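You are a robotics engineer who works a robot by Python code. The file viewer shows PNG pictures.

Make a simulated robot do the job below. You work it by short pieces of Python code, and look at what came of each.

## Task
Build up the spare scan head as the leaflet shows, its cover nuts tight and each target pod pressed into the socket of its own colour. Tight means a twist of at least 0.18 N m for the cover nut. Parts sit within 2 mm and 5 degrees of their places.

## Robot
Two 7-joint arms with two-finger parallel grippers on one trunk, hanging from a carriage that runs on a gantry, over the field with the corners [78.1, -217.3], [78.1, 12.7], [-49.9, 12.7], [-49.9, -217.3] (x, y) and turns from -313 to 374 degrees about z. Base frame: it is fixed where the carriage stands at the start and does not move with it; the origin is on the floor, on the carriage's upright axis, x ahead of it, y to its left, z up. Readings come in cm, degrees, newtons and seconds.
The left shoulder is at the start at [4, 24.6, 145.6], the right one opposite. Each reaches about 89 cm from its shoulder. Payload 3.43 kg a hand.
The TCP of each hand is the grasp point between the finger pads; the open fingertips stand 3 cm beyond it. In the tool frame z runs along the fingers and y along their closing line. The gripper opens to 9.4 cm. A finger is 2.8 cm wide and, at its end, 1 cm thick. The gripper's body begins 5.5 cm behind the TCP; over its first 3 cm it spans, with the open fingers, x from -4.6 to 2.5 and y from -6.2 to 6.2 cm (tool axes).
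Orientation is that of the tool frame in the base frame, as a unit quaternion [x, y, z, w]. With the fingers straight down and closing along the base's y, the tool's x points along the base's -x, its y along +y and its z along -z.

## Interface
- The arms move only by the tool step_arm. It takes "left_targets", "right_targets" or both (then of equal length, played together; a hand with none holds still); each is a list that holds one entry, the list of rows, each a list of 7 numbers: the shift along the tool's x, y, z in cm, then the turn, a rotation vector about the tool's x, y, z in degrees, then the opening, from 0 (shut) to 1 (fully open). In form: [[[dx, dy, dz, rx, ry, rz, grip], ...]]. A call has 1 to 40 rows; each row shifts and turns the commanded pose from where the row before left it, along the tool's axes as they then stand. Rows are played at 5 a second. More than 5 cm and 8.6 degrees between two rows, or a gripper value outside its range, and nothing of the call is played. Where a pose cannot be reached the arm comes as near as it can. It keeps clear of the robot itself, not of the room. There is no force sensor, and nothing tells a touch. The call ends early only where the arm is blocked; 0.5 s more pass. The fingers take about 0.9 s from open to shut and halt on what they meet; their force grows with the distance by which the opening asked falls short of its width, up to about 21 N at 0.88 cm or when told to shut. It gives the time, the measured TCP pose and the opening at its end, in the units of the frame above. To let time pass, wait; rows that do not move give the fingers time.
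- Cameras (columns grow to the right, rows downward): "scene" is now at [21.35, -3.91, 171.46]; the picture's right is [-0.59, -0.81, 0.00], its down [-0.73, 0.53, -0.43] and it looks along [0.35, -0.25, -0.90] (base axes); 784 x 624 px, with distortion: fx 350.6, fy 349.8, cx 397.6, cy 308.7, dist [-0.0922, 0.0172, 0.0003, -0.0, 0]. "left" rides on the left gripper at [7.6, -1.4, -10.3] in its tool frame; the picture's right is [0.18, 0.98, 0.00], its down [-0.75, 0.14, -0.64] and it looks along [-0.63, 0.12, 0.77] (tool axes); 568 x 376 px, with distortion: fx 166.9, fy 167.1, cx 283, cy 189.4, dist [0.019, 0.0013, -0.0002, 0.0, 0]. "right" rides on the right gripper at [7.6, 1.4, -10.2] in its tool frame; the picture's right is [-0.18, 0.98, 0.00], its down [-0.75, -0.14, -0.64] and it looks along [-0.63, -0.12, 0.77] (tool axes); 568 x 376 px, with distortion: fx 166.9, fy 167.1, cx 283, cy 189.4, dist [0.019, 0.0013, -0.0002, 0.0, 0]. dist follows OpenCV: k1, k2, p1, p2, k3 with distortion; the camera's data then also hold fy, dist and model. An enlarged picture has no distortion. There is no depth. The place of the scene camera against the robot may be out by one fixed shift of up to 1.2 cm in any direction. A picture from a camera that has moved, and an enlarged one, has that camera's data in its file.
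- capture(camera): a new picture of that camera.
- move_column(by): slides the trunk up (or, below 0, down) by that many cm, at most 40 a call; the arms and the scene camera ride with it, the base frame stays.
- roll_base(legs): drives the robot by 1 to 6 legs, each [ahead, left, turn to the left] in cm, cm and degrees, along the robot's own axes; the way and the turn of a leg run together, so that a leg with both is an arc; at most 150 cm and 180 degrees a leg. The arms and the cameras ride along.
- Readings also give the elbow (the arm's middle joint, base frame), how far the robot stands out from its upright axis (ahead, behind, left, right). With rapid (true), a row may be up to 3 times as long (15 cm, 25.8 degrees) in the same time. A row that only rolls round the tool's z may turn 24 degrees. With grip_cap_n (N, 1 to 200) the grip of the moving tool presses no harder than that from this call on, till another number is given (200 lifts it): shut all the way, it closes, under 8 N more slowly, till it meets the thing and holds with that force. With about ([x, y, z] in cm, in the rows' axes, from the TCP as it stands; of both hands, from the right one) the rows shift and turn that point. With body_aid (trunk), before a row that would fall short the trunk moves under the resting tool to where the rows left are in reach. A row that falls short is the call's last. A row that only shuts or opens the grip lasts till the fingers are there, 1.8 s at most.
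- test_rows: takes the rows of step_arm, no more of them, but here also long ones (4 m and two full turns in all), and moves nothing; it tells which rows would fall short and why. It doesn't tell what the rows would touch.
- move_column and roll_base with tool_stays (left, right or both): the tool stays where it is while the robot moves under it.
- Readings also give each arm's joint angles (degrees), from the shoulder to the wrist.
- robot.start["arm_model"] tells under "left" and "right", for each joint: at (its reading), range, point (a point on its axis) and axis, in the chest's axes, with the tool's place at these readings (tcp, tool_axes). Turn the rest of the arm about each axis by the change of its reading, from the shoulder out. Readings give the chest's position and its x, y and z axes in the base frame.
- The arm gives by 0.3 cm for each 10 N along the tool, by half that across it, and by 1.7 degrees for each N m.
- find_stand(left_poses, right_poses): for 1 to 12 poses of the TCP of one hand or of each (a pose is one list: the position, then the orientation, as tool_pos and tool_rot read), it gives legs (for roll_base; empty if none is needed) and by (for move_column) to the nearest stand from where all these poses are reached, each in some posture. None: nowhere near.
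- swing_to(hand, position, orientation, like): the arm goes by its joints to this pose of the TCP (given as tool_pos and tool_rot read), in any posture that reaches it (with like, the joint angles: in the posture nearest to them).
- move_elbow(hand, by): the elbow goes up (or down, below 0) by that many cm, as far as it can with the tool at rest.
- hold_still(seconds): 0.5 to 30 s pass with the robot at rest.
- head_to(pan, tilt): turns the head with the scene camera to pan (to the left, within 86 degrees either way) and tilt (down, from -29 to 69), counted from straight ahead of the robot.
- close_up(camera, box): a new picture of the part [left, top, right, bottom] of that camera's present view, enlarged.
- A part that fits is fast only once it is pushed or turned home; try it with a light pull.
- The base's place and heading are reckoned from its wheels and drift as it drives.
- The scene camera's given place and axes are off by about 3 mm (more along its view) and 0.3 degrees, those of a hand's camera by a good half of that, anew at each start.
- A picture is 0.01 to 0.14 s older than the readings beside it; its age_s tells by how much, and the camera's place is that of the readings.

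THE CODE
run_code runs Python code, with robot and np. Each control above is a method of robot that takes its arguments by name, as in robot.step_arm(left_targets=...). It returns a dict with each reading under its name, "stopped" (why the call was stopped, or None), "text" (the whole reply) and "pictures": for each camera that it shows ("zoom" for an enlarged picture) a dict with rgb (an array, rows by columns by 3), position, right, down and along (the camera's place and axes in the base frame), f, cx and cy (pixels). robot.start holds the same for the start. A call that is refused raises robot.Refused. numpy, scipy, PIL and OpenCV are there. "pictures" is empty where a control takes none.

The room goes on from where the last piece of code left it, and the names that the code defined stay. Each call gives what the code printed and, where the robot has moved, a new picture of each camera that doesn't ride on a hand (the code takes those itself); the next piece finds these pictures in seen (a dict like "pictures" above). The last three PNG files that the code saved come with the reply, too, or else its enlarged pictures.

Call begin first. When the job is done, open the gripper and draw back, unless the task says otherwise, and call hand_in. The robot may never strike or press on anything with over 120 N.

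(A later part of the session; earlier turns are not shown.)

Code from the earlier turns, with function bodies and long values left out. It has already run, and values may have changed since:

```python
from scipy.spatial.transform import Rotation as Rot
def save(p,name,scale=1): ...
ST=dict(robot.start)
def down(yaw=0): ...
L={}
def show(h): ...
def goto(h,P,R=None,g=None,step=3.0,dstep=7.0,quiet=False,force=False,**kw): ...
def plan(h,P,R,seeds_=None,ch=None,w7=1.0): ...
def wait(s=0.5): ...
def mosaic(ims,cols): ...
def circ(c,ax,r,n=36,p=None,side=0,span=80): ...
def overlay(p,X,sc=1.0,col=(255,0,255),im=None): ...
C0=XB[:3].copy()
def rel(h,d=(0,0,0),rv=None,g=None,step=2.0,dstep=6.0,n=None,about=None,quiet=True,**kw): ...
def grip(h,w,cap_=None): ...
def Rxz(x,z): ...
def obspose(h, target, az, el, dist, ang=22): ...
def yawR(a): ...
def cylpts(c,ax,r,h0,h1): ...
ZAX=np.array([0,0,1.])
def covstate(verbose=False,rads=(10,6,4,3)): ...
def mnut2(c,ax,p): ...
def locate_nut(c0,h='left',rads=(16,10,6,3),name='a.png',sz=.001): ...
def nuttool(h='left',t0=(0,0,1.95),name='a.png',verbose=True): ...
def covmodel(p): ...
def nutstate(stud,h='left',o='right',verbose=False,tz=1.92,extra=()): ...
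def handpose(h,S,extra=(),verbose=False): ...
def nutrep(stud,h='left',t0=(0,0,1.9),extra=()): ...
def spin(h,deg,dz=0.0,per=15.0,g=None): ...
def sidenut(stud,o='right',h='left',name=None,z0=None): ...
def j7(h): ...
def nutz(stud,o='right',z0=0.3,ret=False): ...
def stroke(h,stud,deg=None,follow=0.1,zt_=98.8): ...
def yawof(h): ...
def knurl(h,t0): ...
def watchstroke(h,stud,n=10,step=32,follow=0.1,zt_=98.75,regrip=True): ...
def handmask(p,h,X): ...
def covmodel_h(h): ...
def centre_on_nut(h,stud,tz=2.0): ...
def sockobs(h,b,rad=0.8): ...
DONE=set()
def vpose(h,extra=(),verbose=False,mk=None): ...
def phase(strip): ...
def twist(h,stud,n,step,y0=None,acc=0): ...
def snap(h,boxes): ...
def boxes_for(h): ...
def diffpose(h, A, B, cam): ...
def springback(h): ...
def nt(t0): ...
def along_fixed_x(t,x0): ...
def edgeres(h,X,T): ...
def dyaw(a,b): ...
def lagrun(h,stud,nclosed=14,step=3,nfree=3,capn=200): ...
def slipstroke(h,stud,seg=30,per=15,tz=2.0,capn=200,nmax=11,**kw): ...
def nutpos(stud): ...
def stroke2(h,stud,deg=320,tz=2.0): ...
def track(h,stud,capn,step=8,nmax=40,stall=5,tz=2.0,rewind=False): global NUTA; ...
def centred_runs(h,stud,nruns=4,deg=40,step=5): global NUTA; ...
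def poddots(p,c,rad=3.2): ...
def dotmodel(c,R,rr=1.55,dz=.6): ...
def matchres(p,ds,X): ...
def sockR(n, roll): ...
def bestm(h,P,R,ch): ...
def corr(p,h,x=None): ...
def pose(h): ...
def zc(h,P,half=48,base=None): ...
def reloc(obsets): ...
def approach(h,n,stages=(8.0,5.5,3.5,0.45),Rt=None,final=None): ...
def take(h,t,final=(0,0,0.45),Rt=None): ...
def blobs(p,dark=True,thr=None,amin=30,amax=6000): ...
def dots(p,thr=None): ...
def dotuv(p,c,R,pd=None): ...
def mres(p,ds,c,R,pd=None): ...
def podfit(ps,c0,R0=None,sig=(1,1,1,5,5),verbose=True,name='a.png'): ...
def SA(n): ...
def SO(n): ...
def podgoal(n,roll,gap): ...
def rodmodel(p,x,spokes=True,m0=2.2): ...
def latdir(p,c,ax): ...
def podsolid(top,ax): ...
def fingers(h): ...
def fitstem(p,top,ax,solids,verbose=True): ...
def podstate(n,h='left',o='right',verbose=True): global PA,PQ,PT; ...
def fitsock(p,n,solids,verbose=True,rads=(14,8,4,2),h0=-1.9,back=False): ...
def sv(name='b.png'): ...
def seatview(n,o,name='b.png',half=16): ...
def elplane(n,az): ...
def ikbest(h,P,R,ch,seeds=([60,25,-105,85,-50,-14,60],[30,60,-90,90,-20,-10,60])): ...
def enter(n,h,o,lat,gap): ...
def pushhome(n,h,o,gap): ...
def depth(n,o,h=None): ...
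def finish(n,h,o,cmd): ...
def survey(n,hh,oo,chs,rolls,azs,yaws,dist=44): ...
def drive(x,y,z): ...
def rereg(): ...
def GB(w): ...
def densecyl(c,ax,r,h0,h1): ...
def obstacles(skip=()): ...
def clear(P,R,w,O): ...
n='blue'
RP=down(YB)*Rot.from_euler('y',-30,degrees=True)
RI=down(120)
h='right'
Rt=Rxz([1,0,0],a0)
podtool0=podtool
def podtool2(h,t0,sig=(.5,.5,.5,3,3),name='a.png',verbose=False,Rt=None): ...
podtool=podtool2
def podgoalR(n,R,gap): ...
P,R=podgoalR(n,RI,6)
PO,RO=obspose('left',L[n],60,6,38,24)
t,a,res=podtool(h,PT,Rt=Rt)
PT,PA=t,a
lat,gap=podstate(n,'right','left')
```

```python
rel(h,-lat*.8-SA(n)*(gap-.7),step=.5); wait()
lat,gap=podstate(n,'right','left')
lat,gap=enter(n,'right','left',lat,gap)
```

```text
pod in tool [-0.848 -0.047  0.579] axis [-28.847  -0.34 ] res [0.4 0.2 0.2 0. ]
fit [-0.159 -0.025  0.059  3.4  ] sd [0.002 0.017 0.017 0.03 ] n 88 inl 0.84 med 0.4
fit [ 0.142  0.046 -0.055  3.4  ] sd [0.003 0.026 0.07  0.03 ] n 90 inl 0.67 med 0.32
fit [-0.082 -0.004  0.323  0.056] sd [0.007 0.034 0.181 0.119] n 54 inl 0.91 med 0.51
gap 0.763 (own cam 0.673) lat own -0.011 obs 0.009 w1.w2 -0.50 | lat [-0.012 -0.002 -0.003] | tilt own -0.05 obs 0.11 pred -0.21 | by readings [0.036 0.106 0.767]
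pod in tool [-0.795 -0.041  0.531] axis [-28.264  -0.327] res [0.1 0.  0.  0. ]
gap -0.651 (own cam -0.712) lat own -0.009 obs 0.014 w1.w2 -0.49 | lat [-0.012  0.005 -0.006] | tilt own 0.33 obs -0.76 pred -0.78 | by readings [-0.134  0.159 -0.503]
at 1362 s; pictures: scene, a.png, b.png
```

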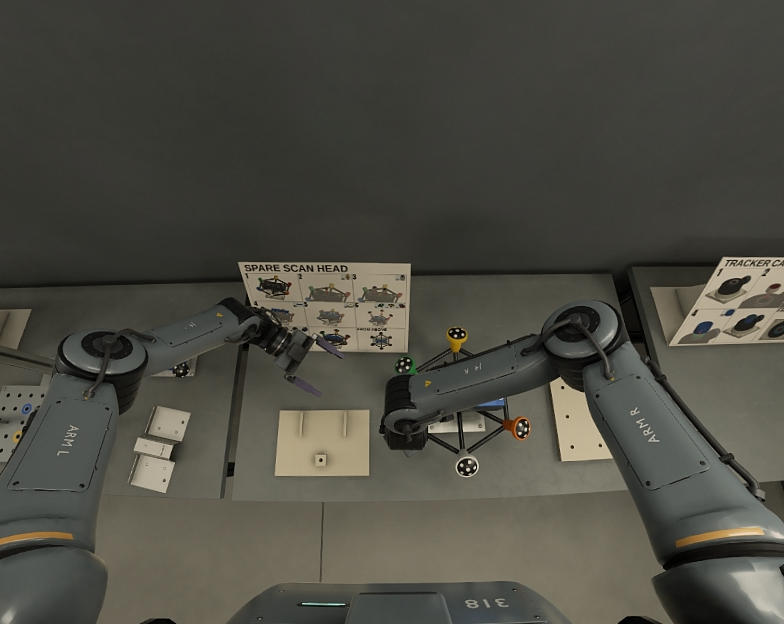

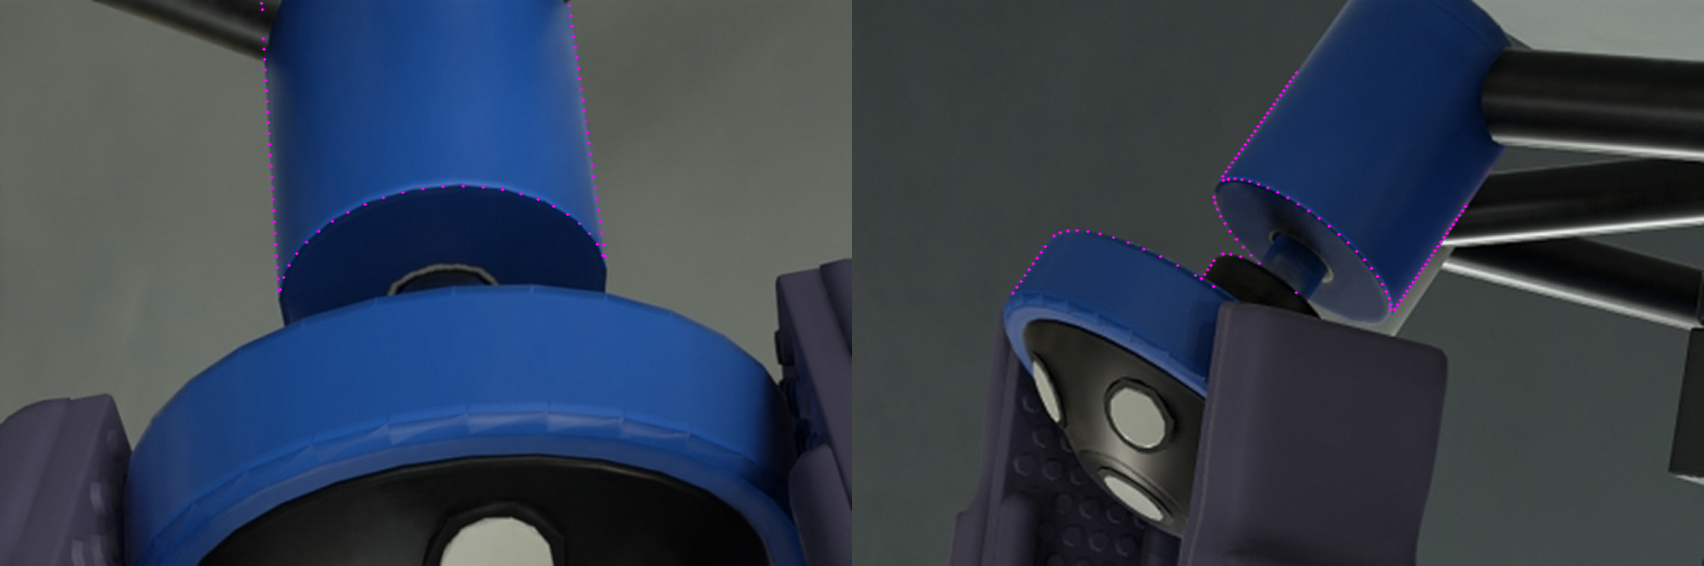

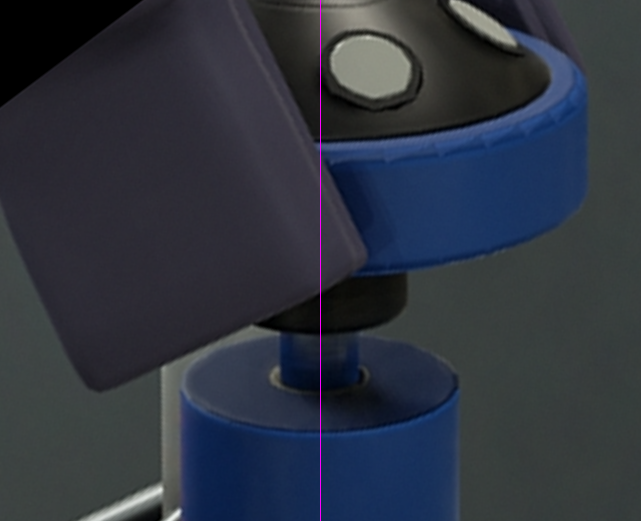

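```python
cmd=gap
for d in (1.4+gap+.15,.35):
    rel(h,-SA(n)*d,step=.15); wait(); cmd-=d; lat,g=podstate(n,h,'left',False); print('   commanded',round(cmd,2),'seen',round(g,3))
sv();
```

```text
pod in tool [-0.829 -0.052  0.57 ] axis [-27.915  -0.381] res [0.4 0.2 0.2 0. ]
gap -1.181 (own cam -1.293) lat own -0.011 obs 0.020 w1.w2 -0.50 | lat [-0.015  0.009 -0.009] | tilt own 0.37 obs -1.11 pred -1.12 | by readings [-0.004  0.16  -1.062]
   commanded -1.55 seen -1.181
pod in tool [-0.8   -0.041  0.53 ] axis [-28.219  -0.277] res [0.1 0.1 0.1 0. ]
gap -1.424 (own cam -1.470) lat own -0.005 obs 0.029 w1.w2 -0.49 | lat [-0.015  0.022 -0.015] | tilt own 0.25 obs -1.08 pred -1.06 | by readings [-0.035  0.102 -1.379]
   commanded -1.9 seen -1.424
at 1366 s; pictures: scene, a.png, b.png
```

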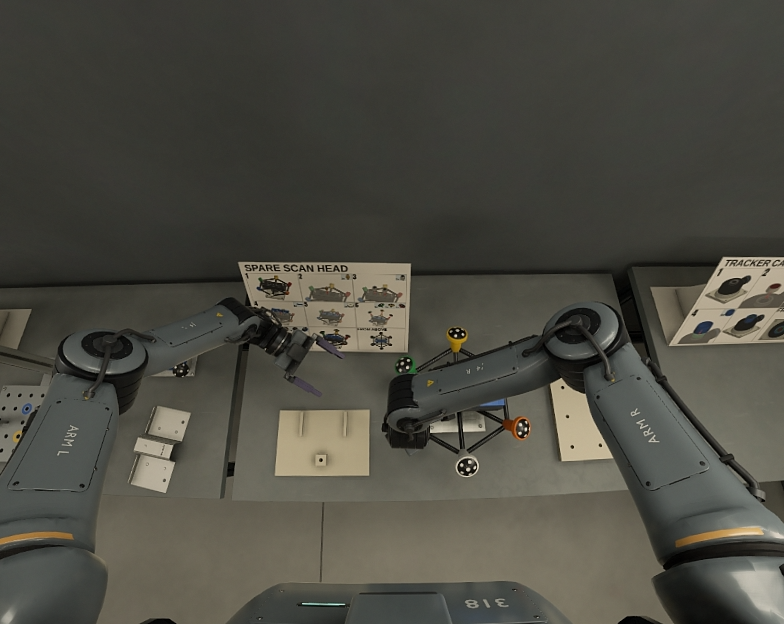

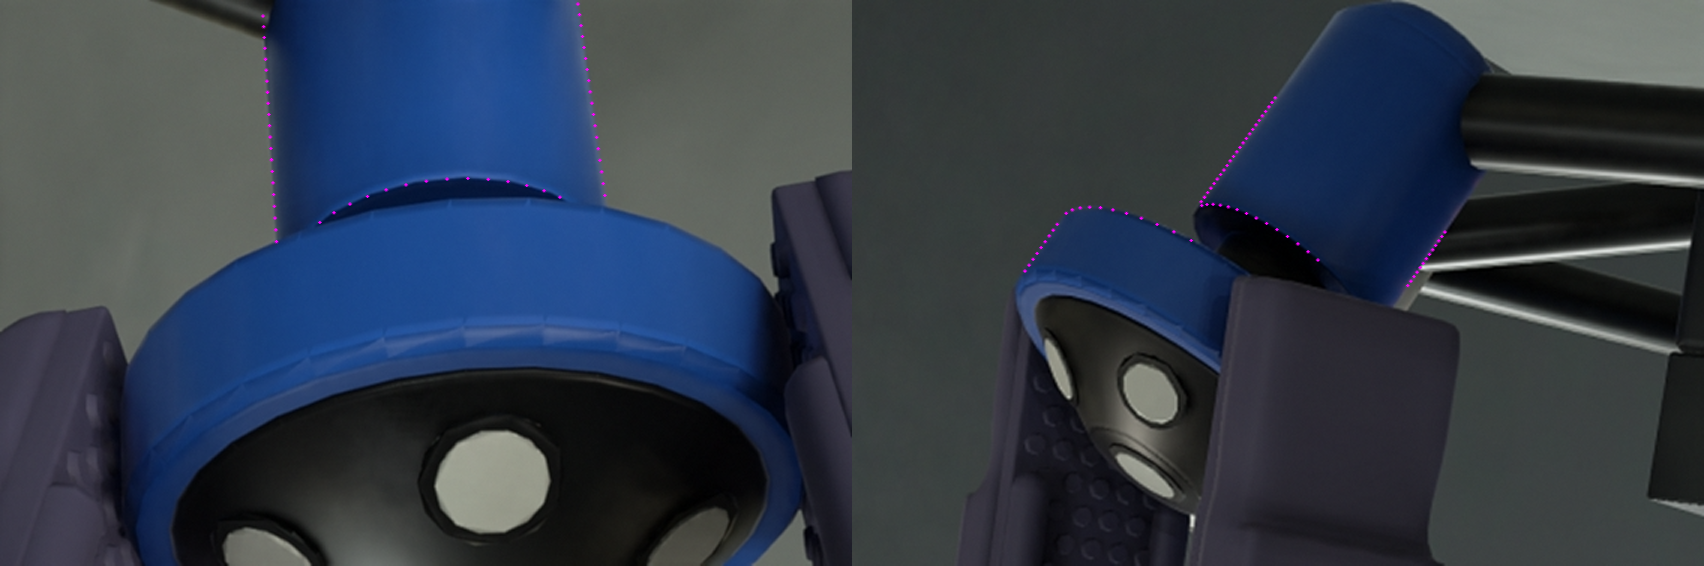

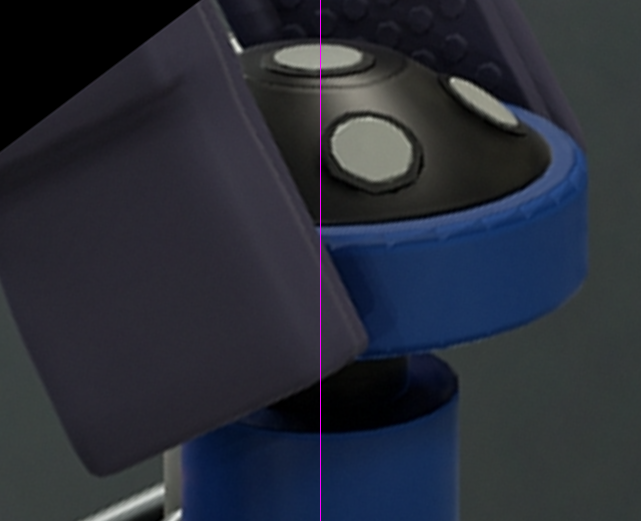

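```python
rel(h,SA(n)*.4,step=.2); wait(); grip(h,7.2,200); rel(h,[0,0,12],step=2); DONE.add('blue')
podtool=podtool0
PO,RO=obspose('right',L[n],270,elplane(n,270),44,24); print(PO)
print(plan('right',PO,RO)[:2])
for roll in(55,-125,90,0): print(roll,plan('left',SO(n)+SA(n)*8,sockR(n,roll))[:1])
show('left'); show('right')
```

```text
width 7.23
[ 66.419 -87.286 107.964]
[(array([ 39.,  81., -87., 113., -33.,  14.,  20.]), 31, array([  48., -115.,  149.])), (array([ 25.,  81., -72., 113., -36.,  13.,  19.]), 31, array([  48., -115.,  148.]))]
55 [(array([ 12.,  36., -80., 110.,  -7., -48.,  89.]), 34, array([ 51., -15., 127.]))]
-125 [(array([ 21.,  37., -90., 110.,  -6., -47., -84.]), 34, array([ 55., -15., 128.]))]
90 [(array([  2.,  34., -68., 110.,  -9., -49., 114.]), 34, array([ 47., -16., 125.]))]
0 [(array([ 18.,  37., -86., 110.,  -6., -48.,  38.]), 34, array([ 53., -15., 127.]))]
left [ 79.025 -39.432  97.23 ] rot vs down [ -61.552  -35.984 -107.108] w 9.37 q [59.3, 28.5, -125.4, 53.0, -21.7, 62.8, 13.9] t 1369.7
right [ 64.733 -59.59  106.86 ] rot vs down [ -1.109   0.277 120.146] w 7.23 q [72.1, 7.4, -116.6, 111.7, -70.2, -27.5, 73.1] t 1369.7
at 1370 s; pictures: scene
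```

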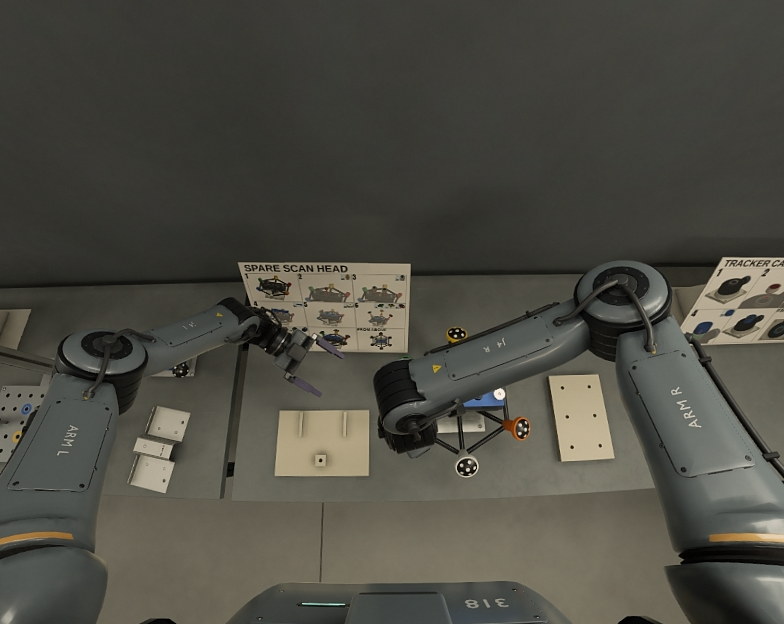

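```python
goto('right',[66,-86,109],down(105)); goto('right',PO,RO,g=1); 
h='left'; RL=sockR(n,55); top=SO(n)+SA(n)*3.25
rel('left',[-4,0,8],step=2.5); goto('left',[64,-45,106],RL,g=7.2/9.4); goto('left',top+SA(n)*8,RL); wait()
Rt=Rxz([1,0,0],[0,0,-1]); t,a,res=podtool(h,[0,0,8],Rt=Rt)
d0,im=depth(n,'right'); save(np.clip(255*(im/255.)**.6,0,255),'b.png')
```

```text
err [-0.17 -0.15 -0.22] [ 0.182 -0.14  -0.053] q [79.8, 62.1, -124.1, 128.4, -56.2, -29.2, 42.9] w 7.23
err [0.111 0.025 0.236] [0.074 0.278 0.179] q [70.5, 80.4, -121.9, 114.0, -26.8, 14.9, 23.2] w 9.4
err [-0.306  0.21   0.04 ] [-0.051  0.32  -0.19 ] q [44.2, 59.8, -109.0, 129.1, -8.2, -40.4, 108.2] w 7.16
err [ 0.045 -0.096  0.092] [ 0.055  0.205 -0.149] q [38.2, 38.2, -108.4, 116.7, -4.6, -49.6, 110.2] w 7.16
pod in tool [0.124 0.201 7.964] axis tilt(deg) [ 0.245 -0.307] res [0.1 0.1 0.1 0.  0.1 0.1]
view angle over face plane 0.23858085210741767
   tip depth -1.394
at 1380 s; pictures: scene, a.png, b.png
```

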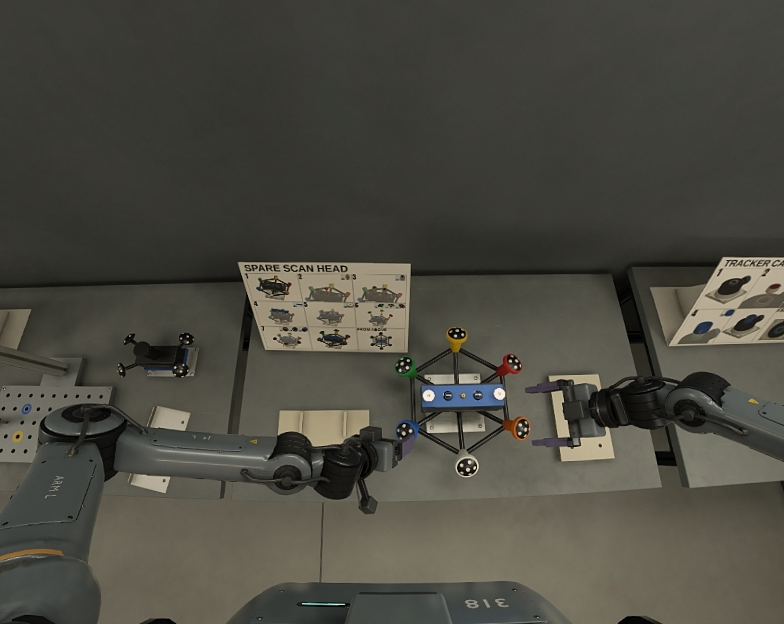

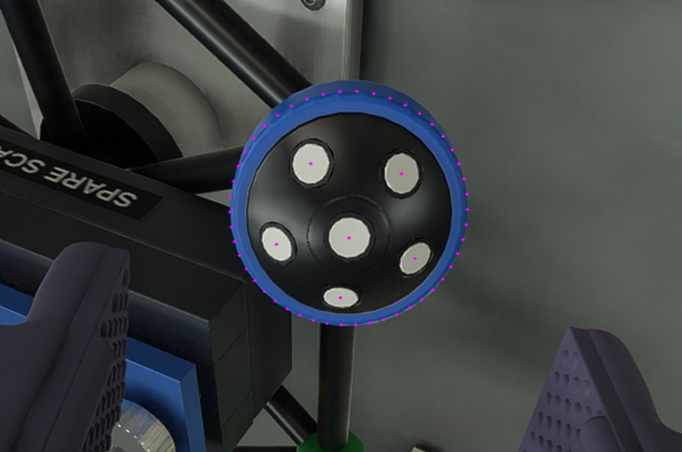

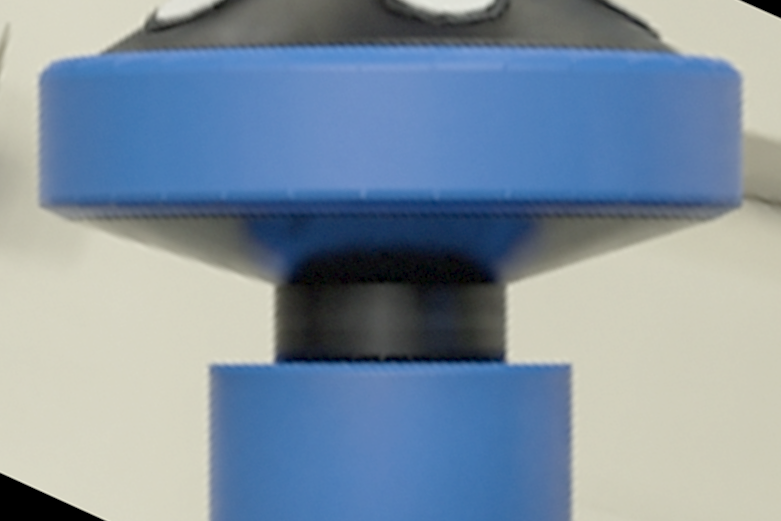

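```python
for s in(3.6,0.45):
    R=pose(h)[1]; rel(h,R.apply(t-[0,0,s]),step=1); wait(); t,a,res=podtool(h,[0,0,s],Rt=Rt)
    assert (res<1).sum()>=4 and np.abs(t-[0,0,s]).max()<.4
if np.abs(t[:2]).max()>.1: rel(h,pose(h)[1].apply(t*[.7,.7,0]),n=1); wait(); t,a,res=podtool(h,[0,0,s],Rt=Rt)
PT,PA=t,a
print(finish(n,'left','right',-1.45))
```

```text
pod in tool [ 0.026 -0.141  3.554] axis tilt(deg) [ 0.502 -0.198] res [0.1 0.  0.1 0.1 0.1 0. ]
pod in tool [-0.043  0.036  0.511] axis tilt(deg) [ 0.475 -0.178] res [0.1 0.  0.1 0.2 0.2 0.2]
width 6.47
width 5.32
pod in tool [-0.057 -0.061  1.106] axis tilt(deg) [ 1.115 -1.546] res [0.3 0.6 1.4 0.6 0.2 0.2]
view angle over face plane 0.23290600783552376
   tip depth -1.425
width 7.15
pod in tool [-0.055  0.006  5.158] axis tilt(deg) [ 0.336 -1.699] res [0.1 0.1 0.1 0.  0.1 0.1]
width 0.02
press: moved 0.39654239632762356 of 1.0
view angle over face plane 0.26663825052355333
   tip depth -1.403
True
at 1400 s; pictures: scene, a.png, b.png
```

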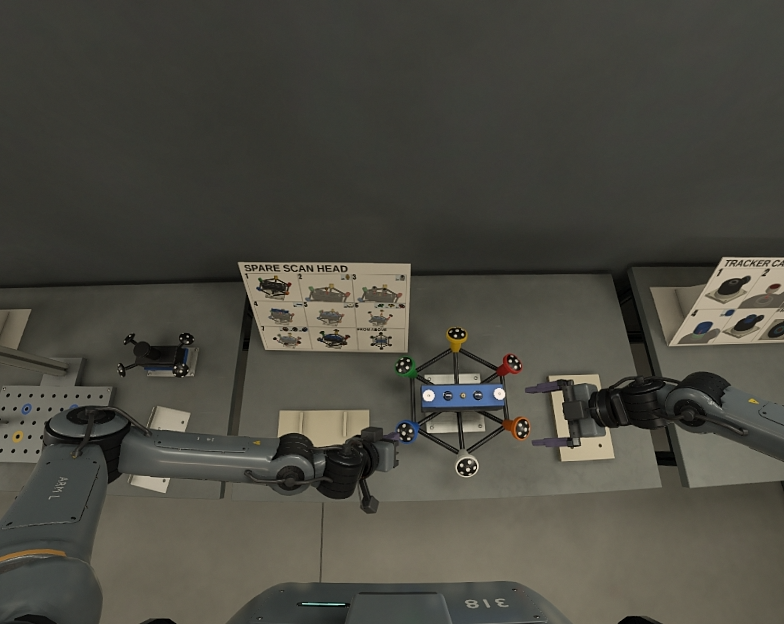

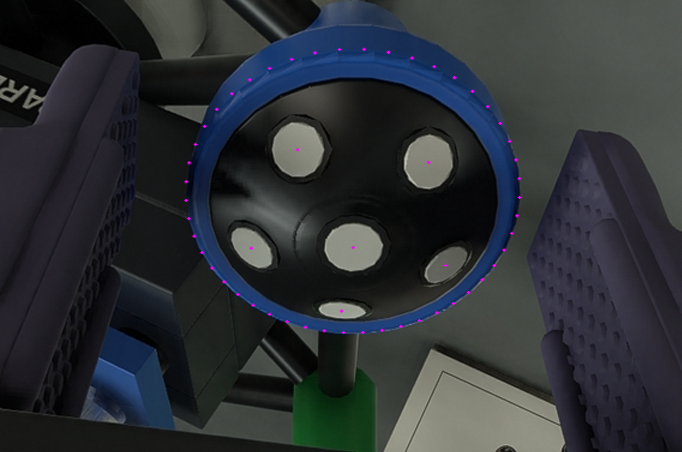

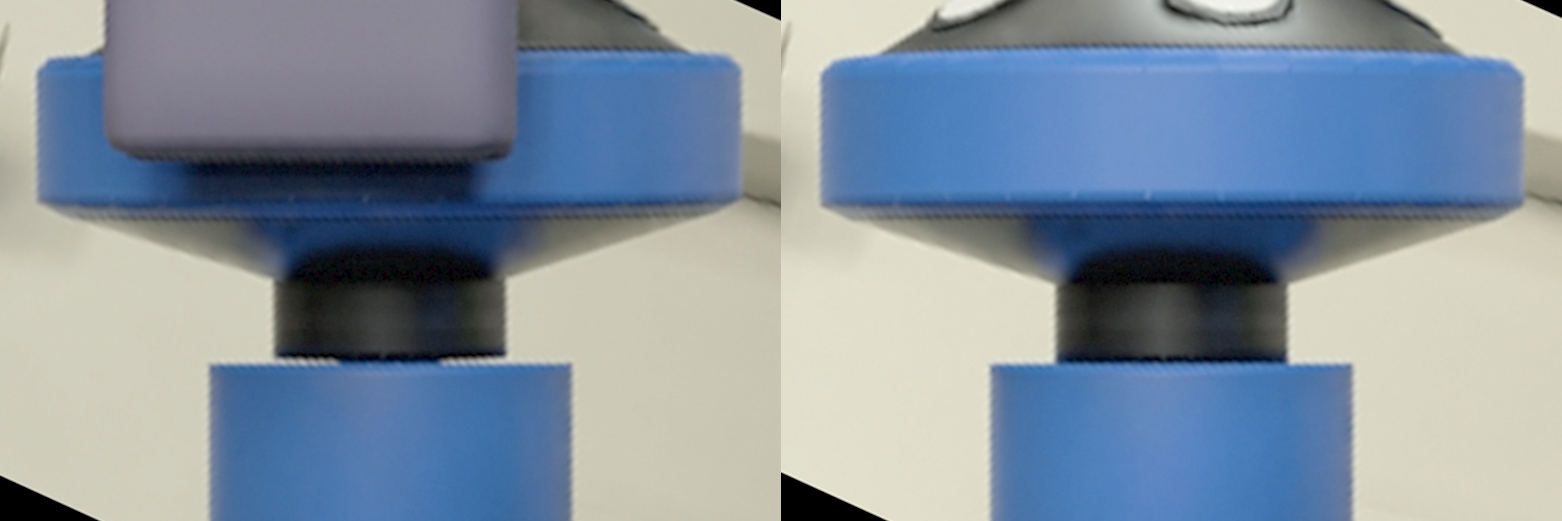

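```python
rel('left',SA(n)*5+[0,6,3],step=2,g=1); rel('right',[0,-8,3],step=2); wait()
r=robot.close_up(camera='scene',box=[385,310,545,490]); save(r['pictures']['zoom'],'a.png',1.2)
r=robot.close_up(camera='scene',box=[235,250,415,365]); save(r['pictures']['zoom'],'b.png',1.6)
ims=[zc('left',C0+[0,0,1],110)['rgb'],zc('right',C0+[0,0,1],110)['rgb']]; save(np.hstack(ims),'c.png',1.5); show('left'); show('right')
```

```text
left [ 61.064 -47.38  108.09 ] rot vs down [-25.396 -15.769  -5.224] w 9.34 q [42.3, 56.8, -109.8, 133.4, -5.6, -48.0, 107.1] t 1404.2
right [ 66.399 -95.09  110.97 ] rot vs down [ 31.057 -30.672  86.183] w 9.4 q [73.4, 89.2, -117.8, 109.0, -37.8, 24.9, 14.8] t 1404.2
at 1404 s; pictures: scene, a.png, b.png, c.png
```

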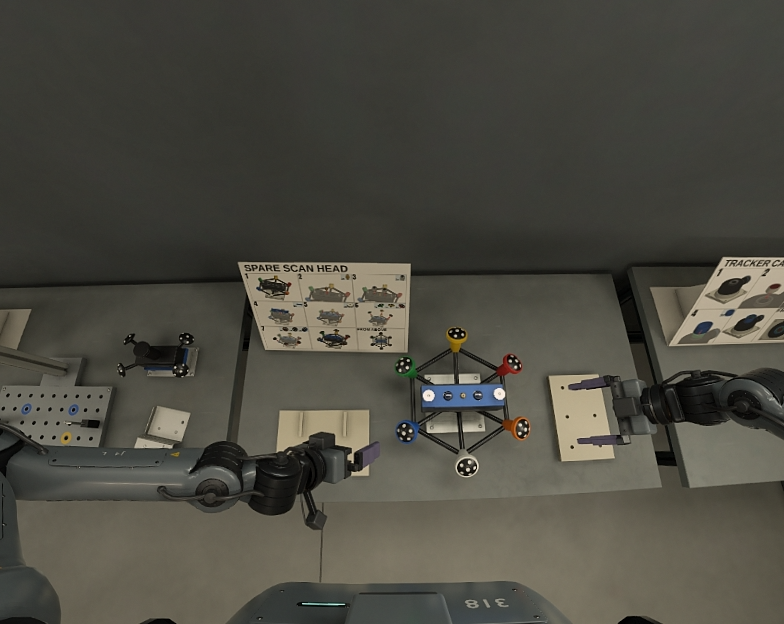

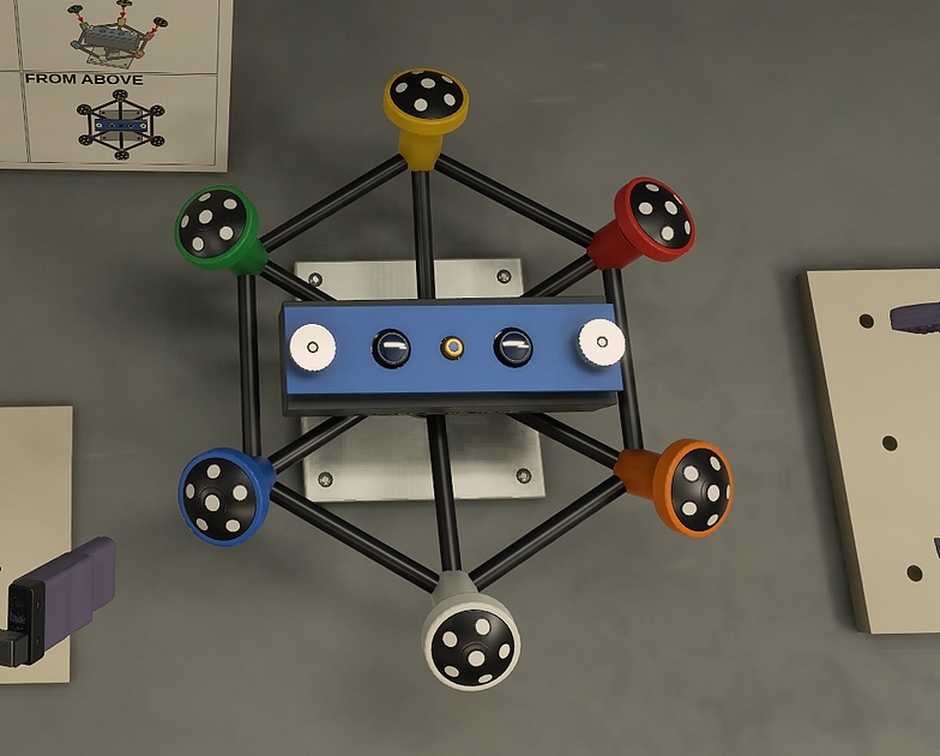

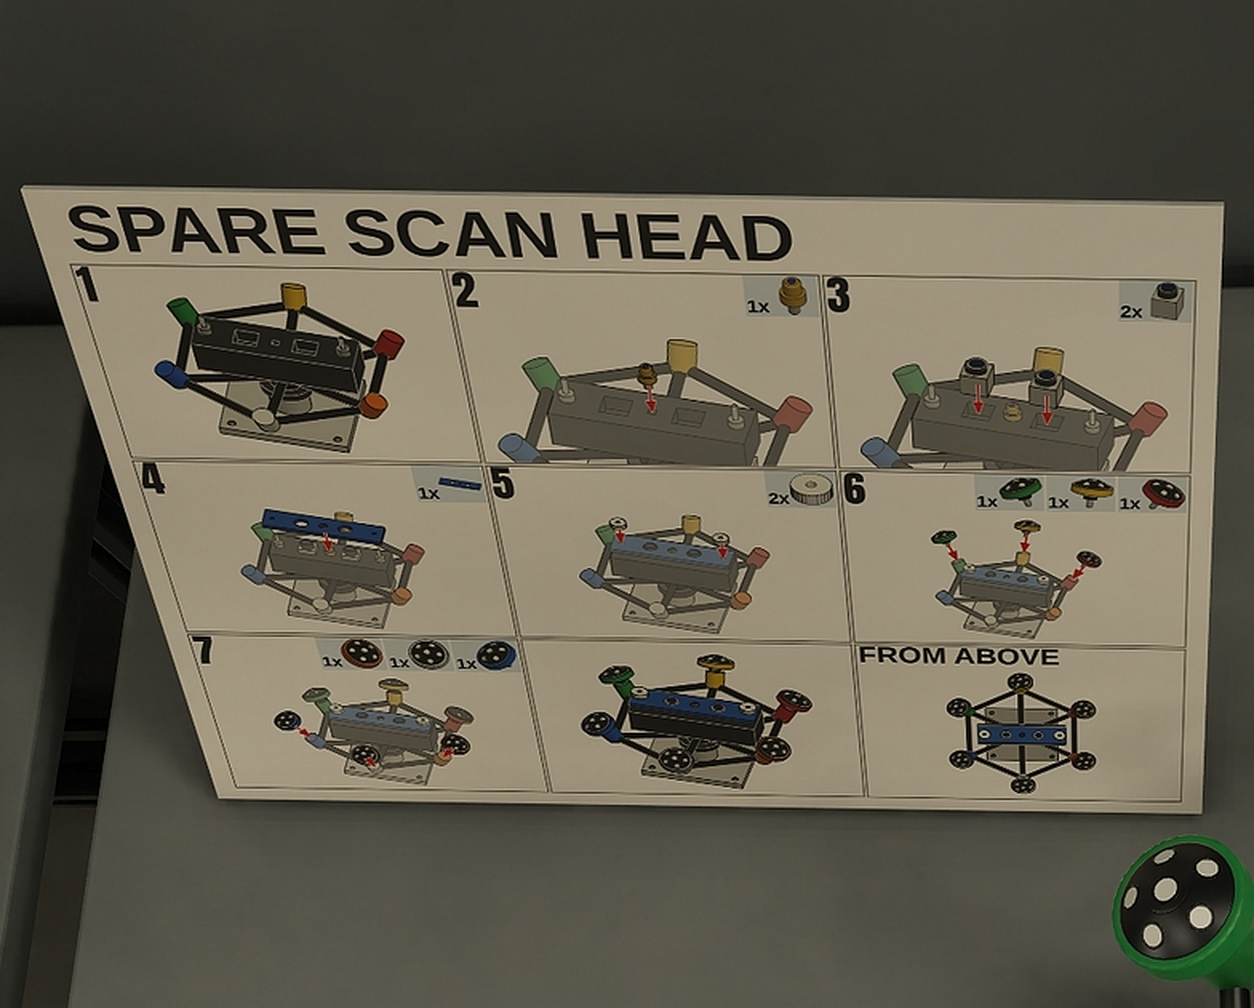

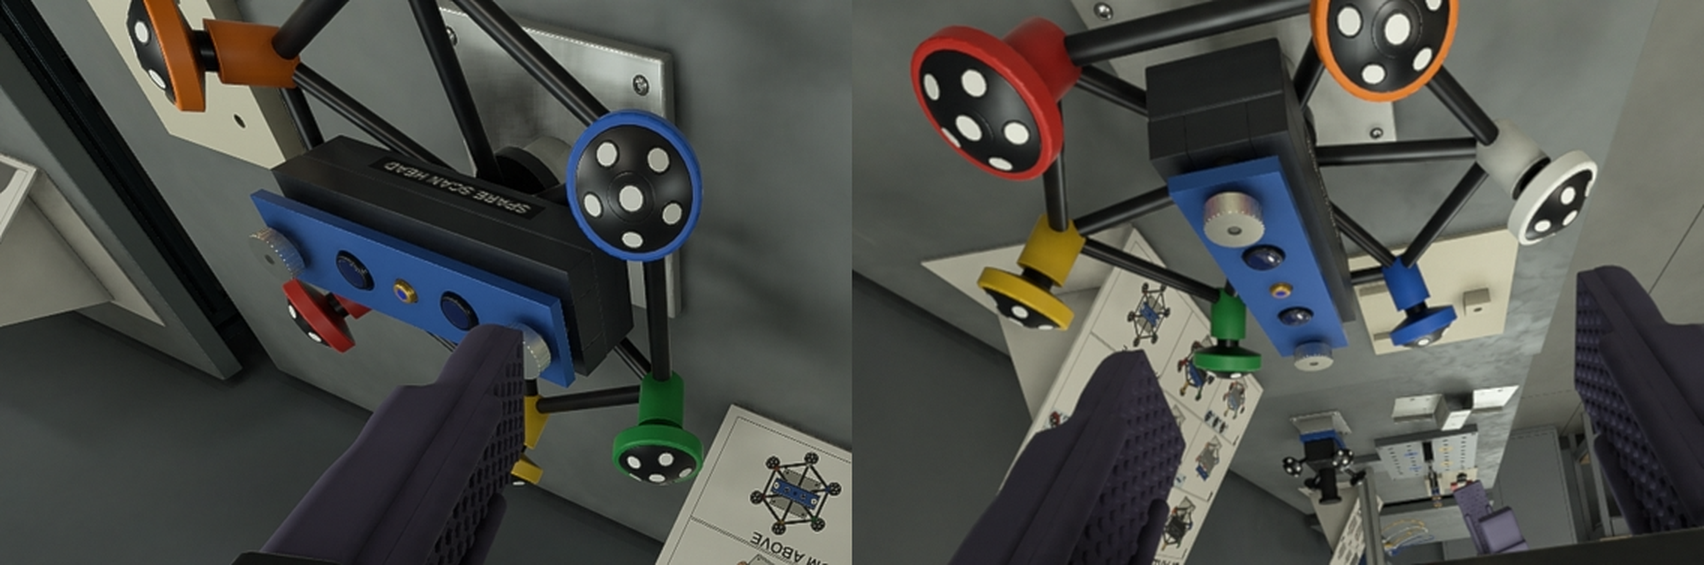

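```python
rel('left',[0,4,2],step=2); wait(10)
ims=[]
for hh,ms_ in(('right',('green','yellow','white','blue')),('left',('orange','red'))):
    for m in ms_:
        q=zc(hh,SO(m)+SA(m)*1,22); tp=SO(m)+SA(m)*3.25
        sol=[podsolid(tp,SA(m))]
        c2,X2=fitsock(q,m,sol,False); t2,a2,X3=fitstem(q,c2+SA(m)*3.25,SA(m),[cylpts(c2,SA(m),1.39,-2,0)],False)
        print(m,'depth %.2f'%((t2-c2)@SA(m))); ims.append(overlay(q,np.vstack([X2,X3]),1.0))
save(mosaic(ims,3),'a.png')
ims=[]
for hh,m in(('left','studL'),('right','studR')):
    q=zc(hh,L[m]*[1,1,0]+[0,0,96],22); ims.append(overlay(q,circ(np.r_[L[m][:2],96.84],ZAX,1.4,36)[0],1.3))
save(np.hstack(ims),'b.png')
```

```text
green depth -1.39
yellow depth -1.34
white depth -1.36
blue depth -1.39
orange depth -1.45
red depth -1.34
at 1415 s; pictures: scene, a.png, b.png
```

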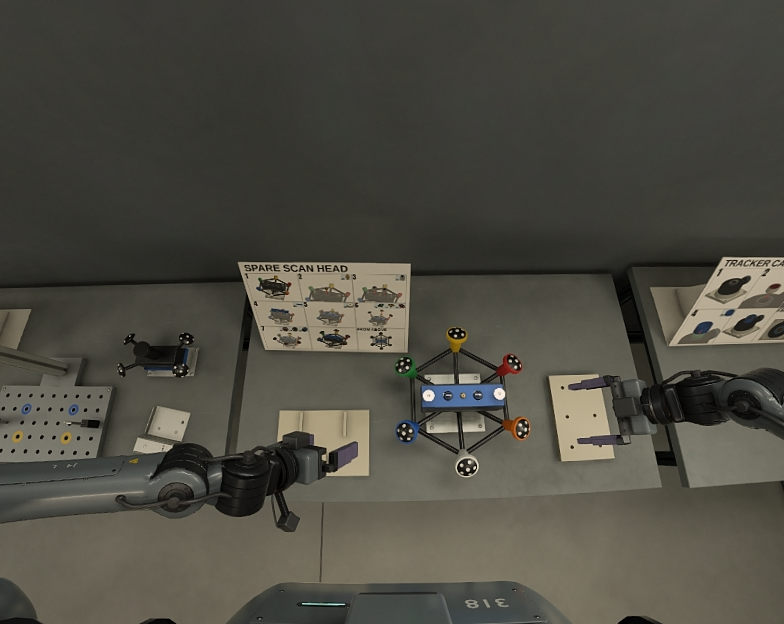

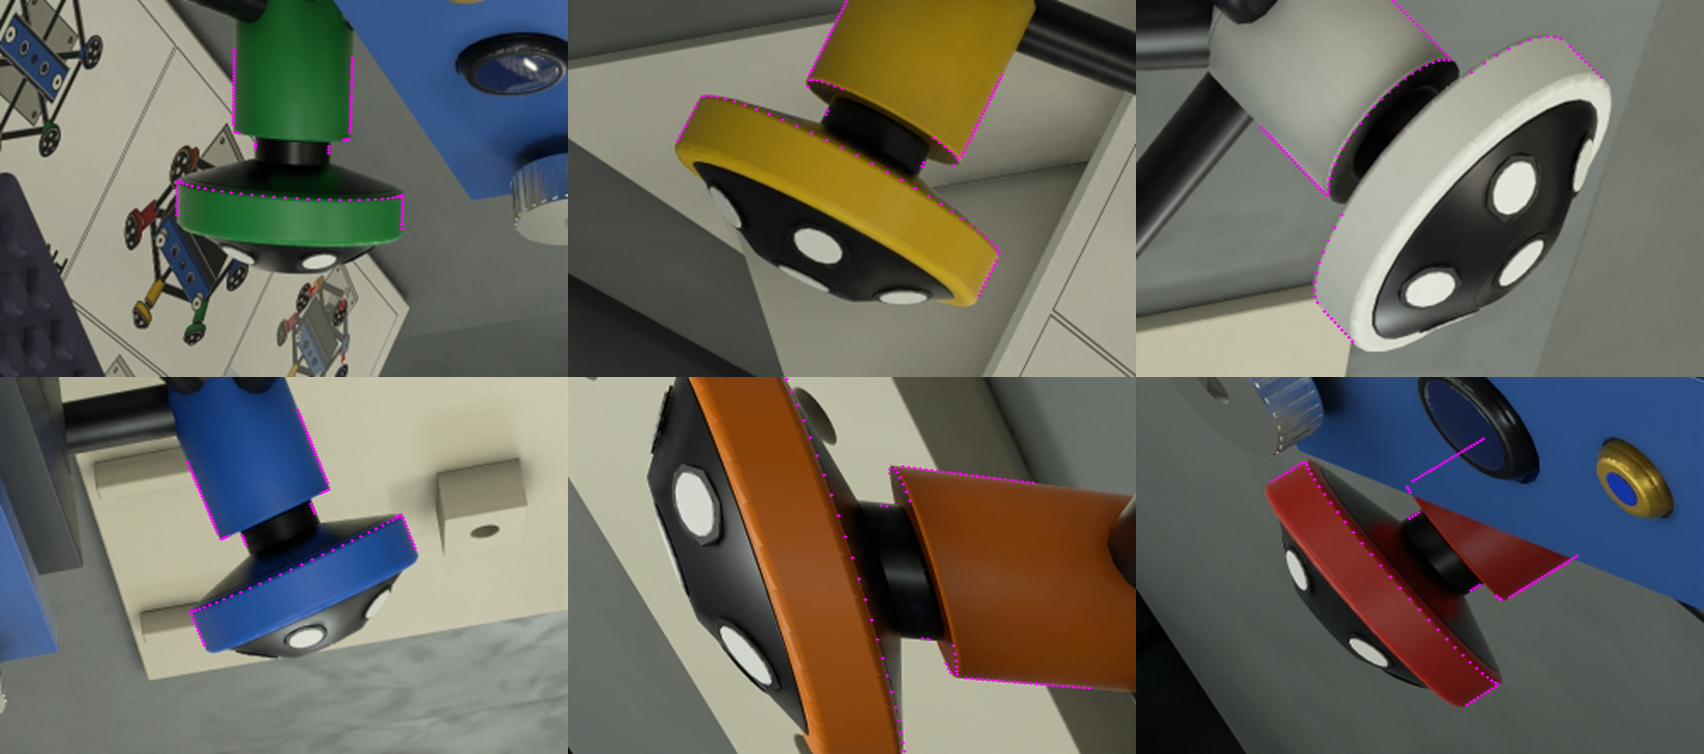

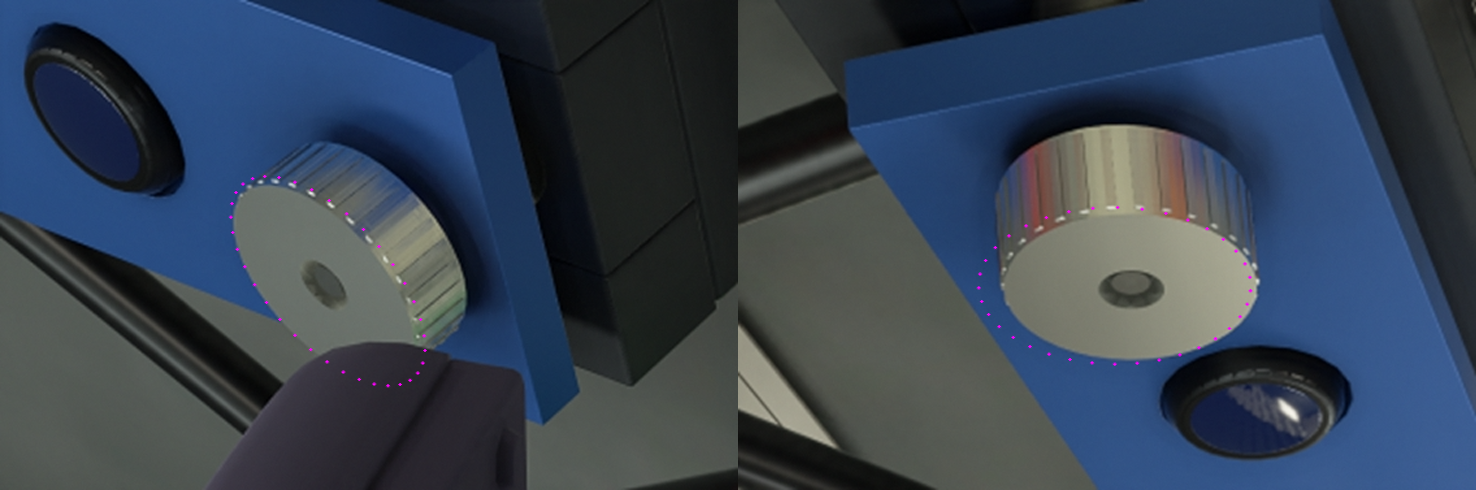

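Request:
hand_in()

```text
Handed in.
```

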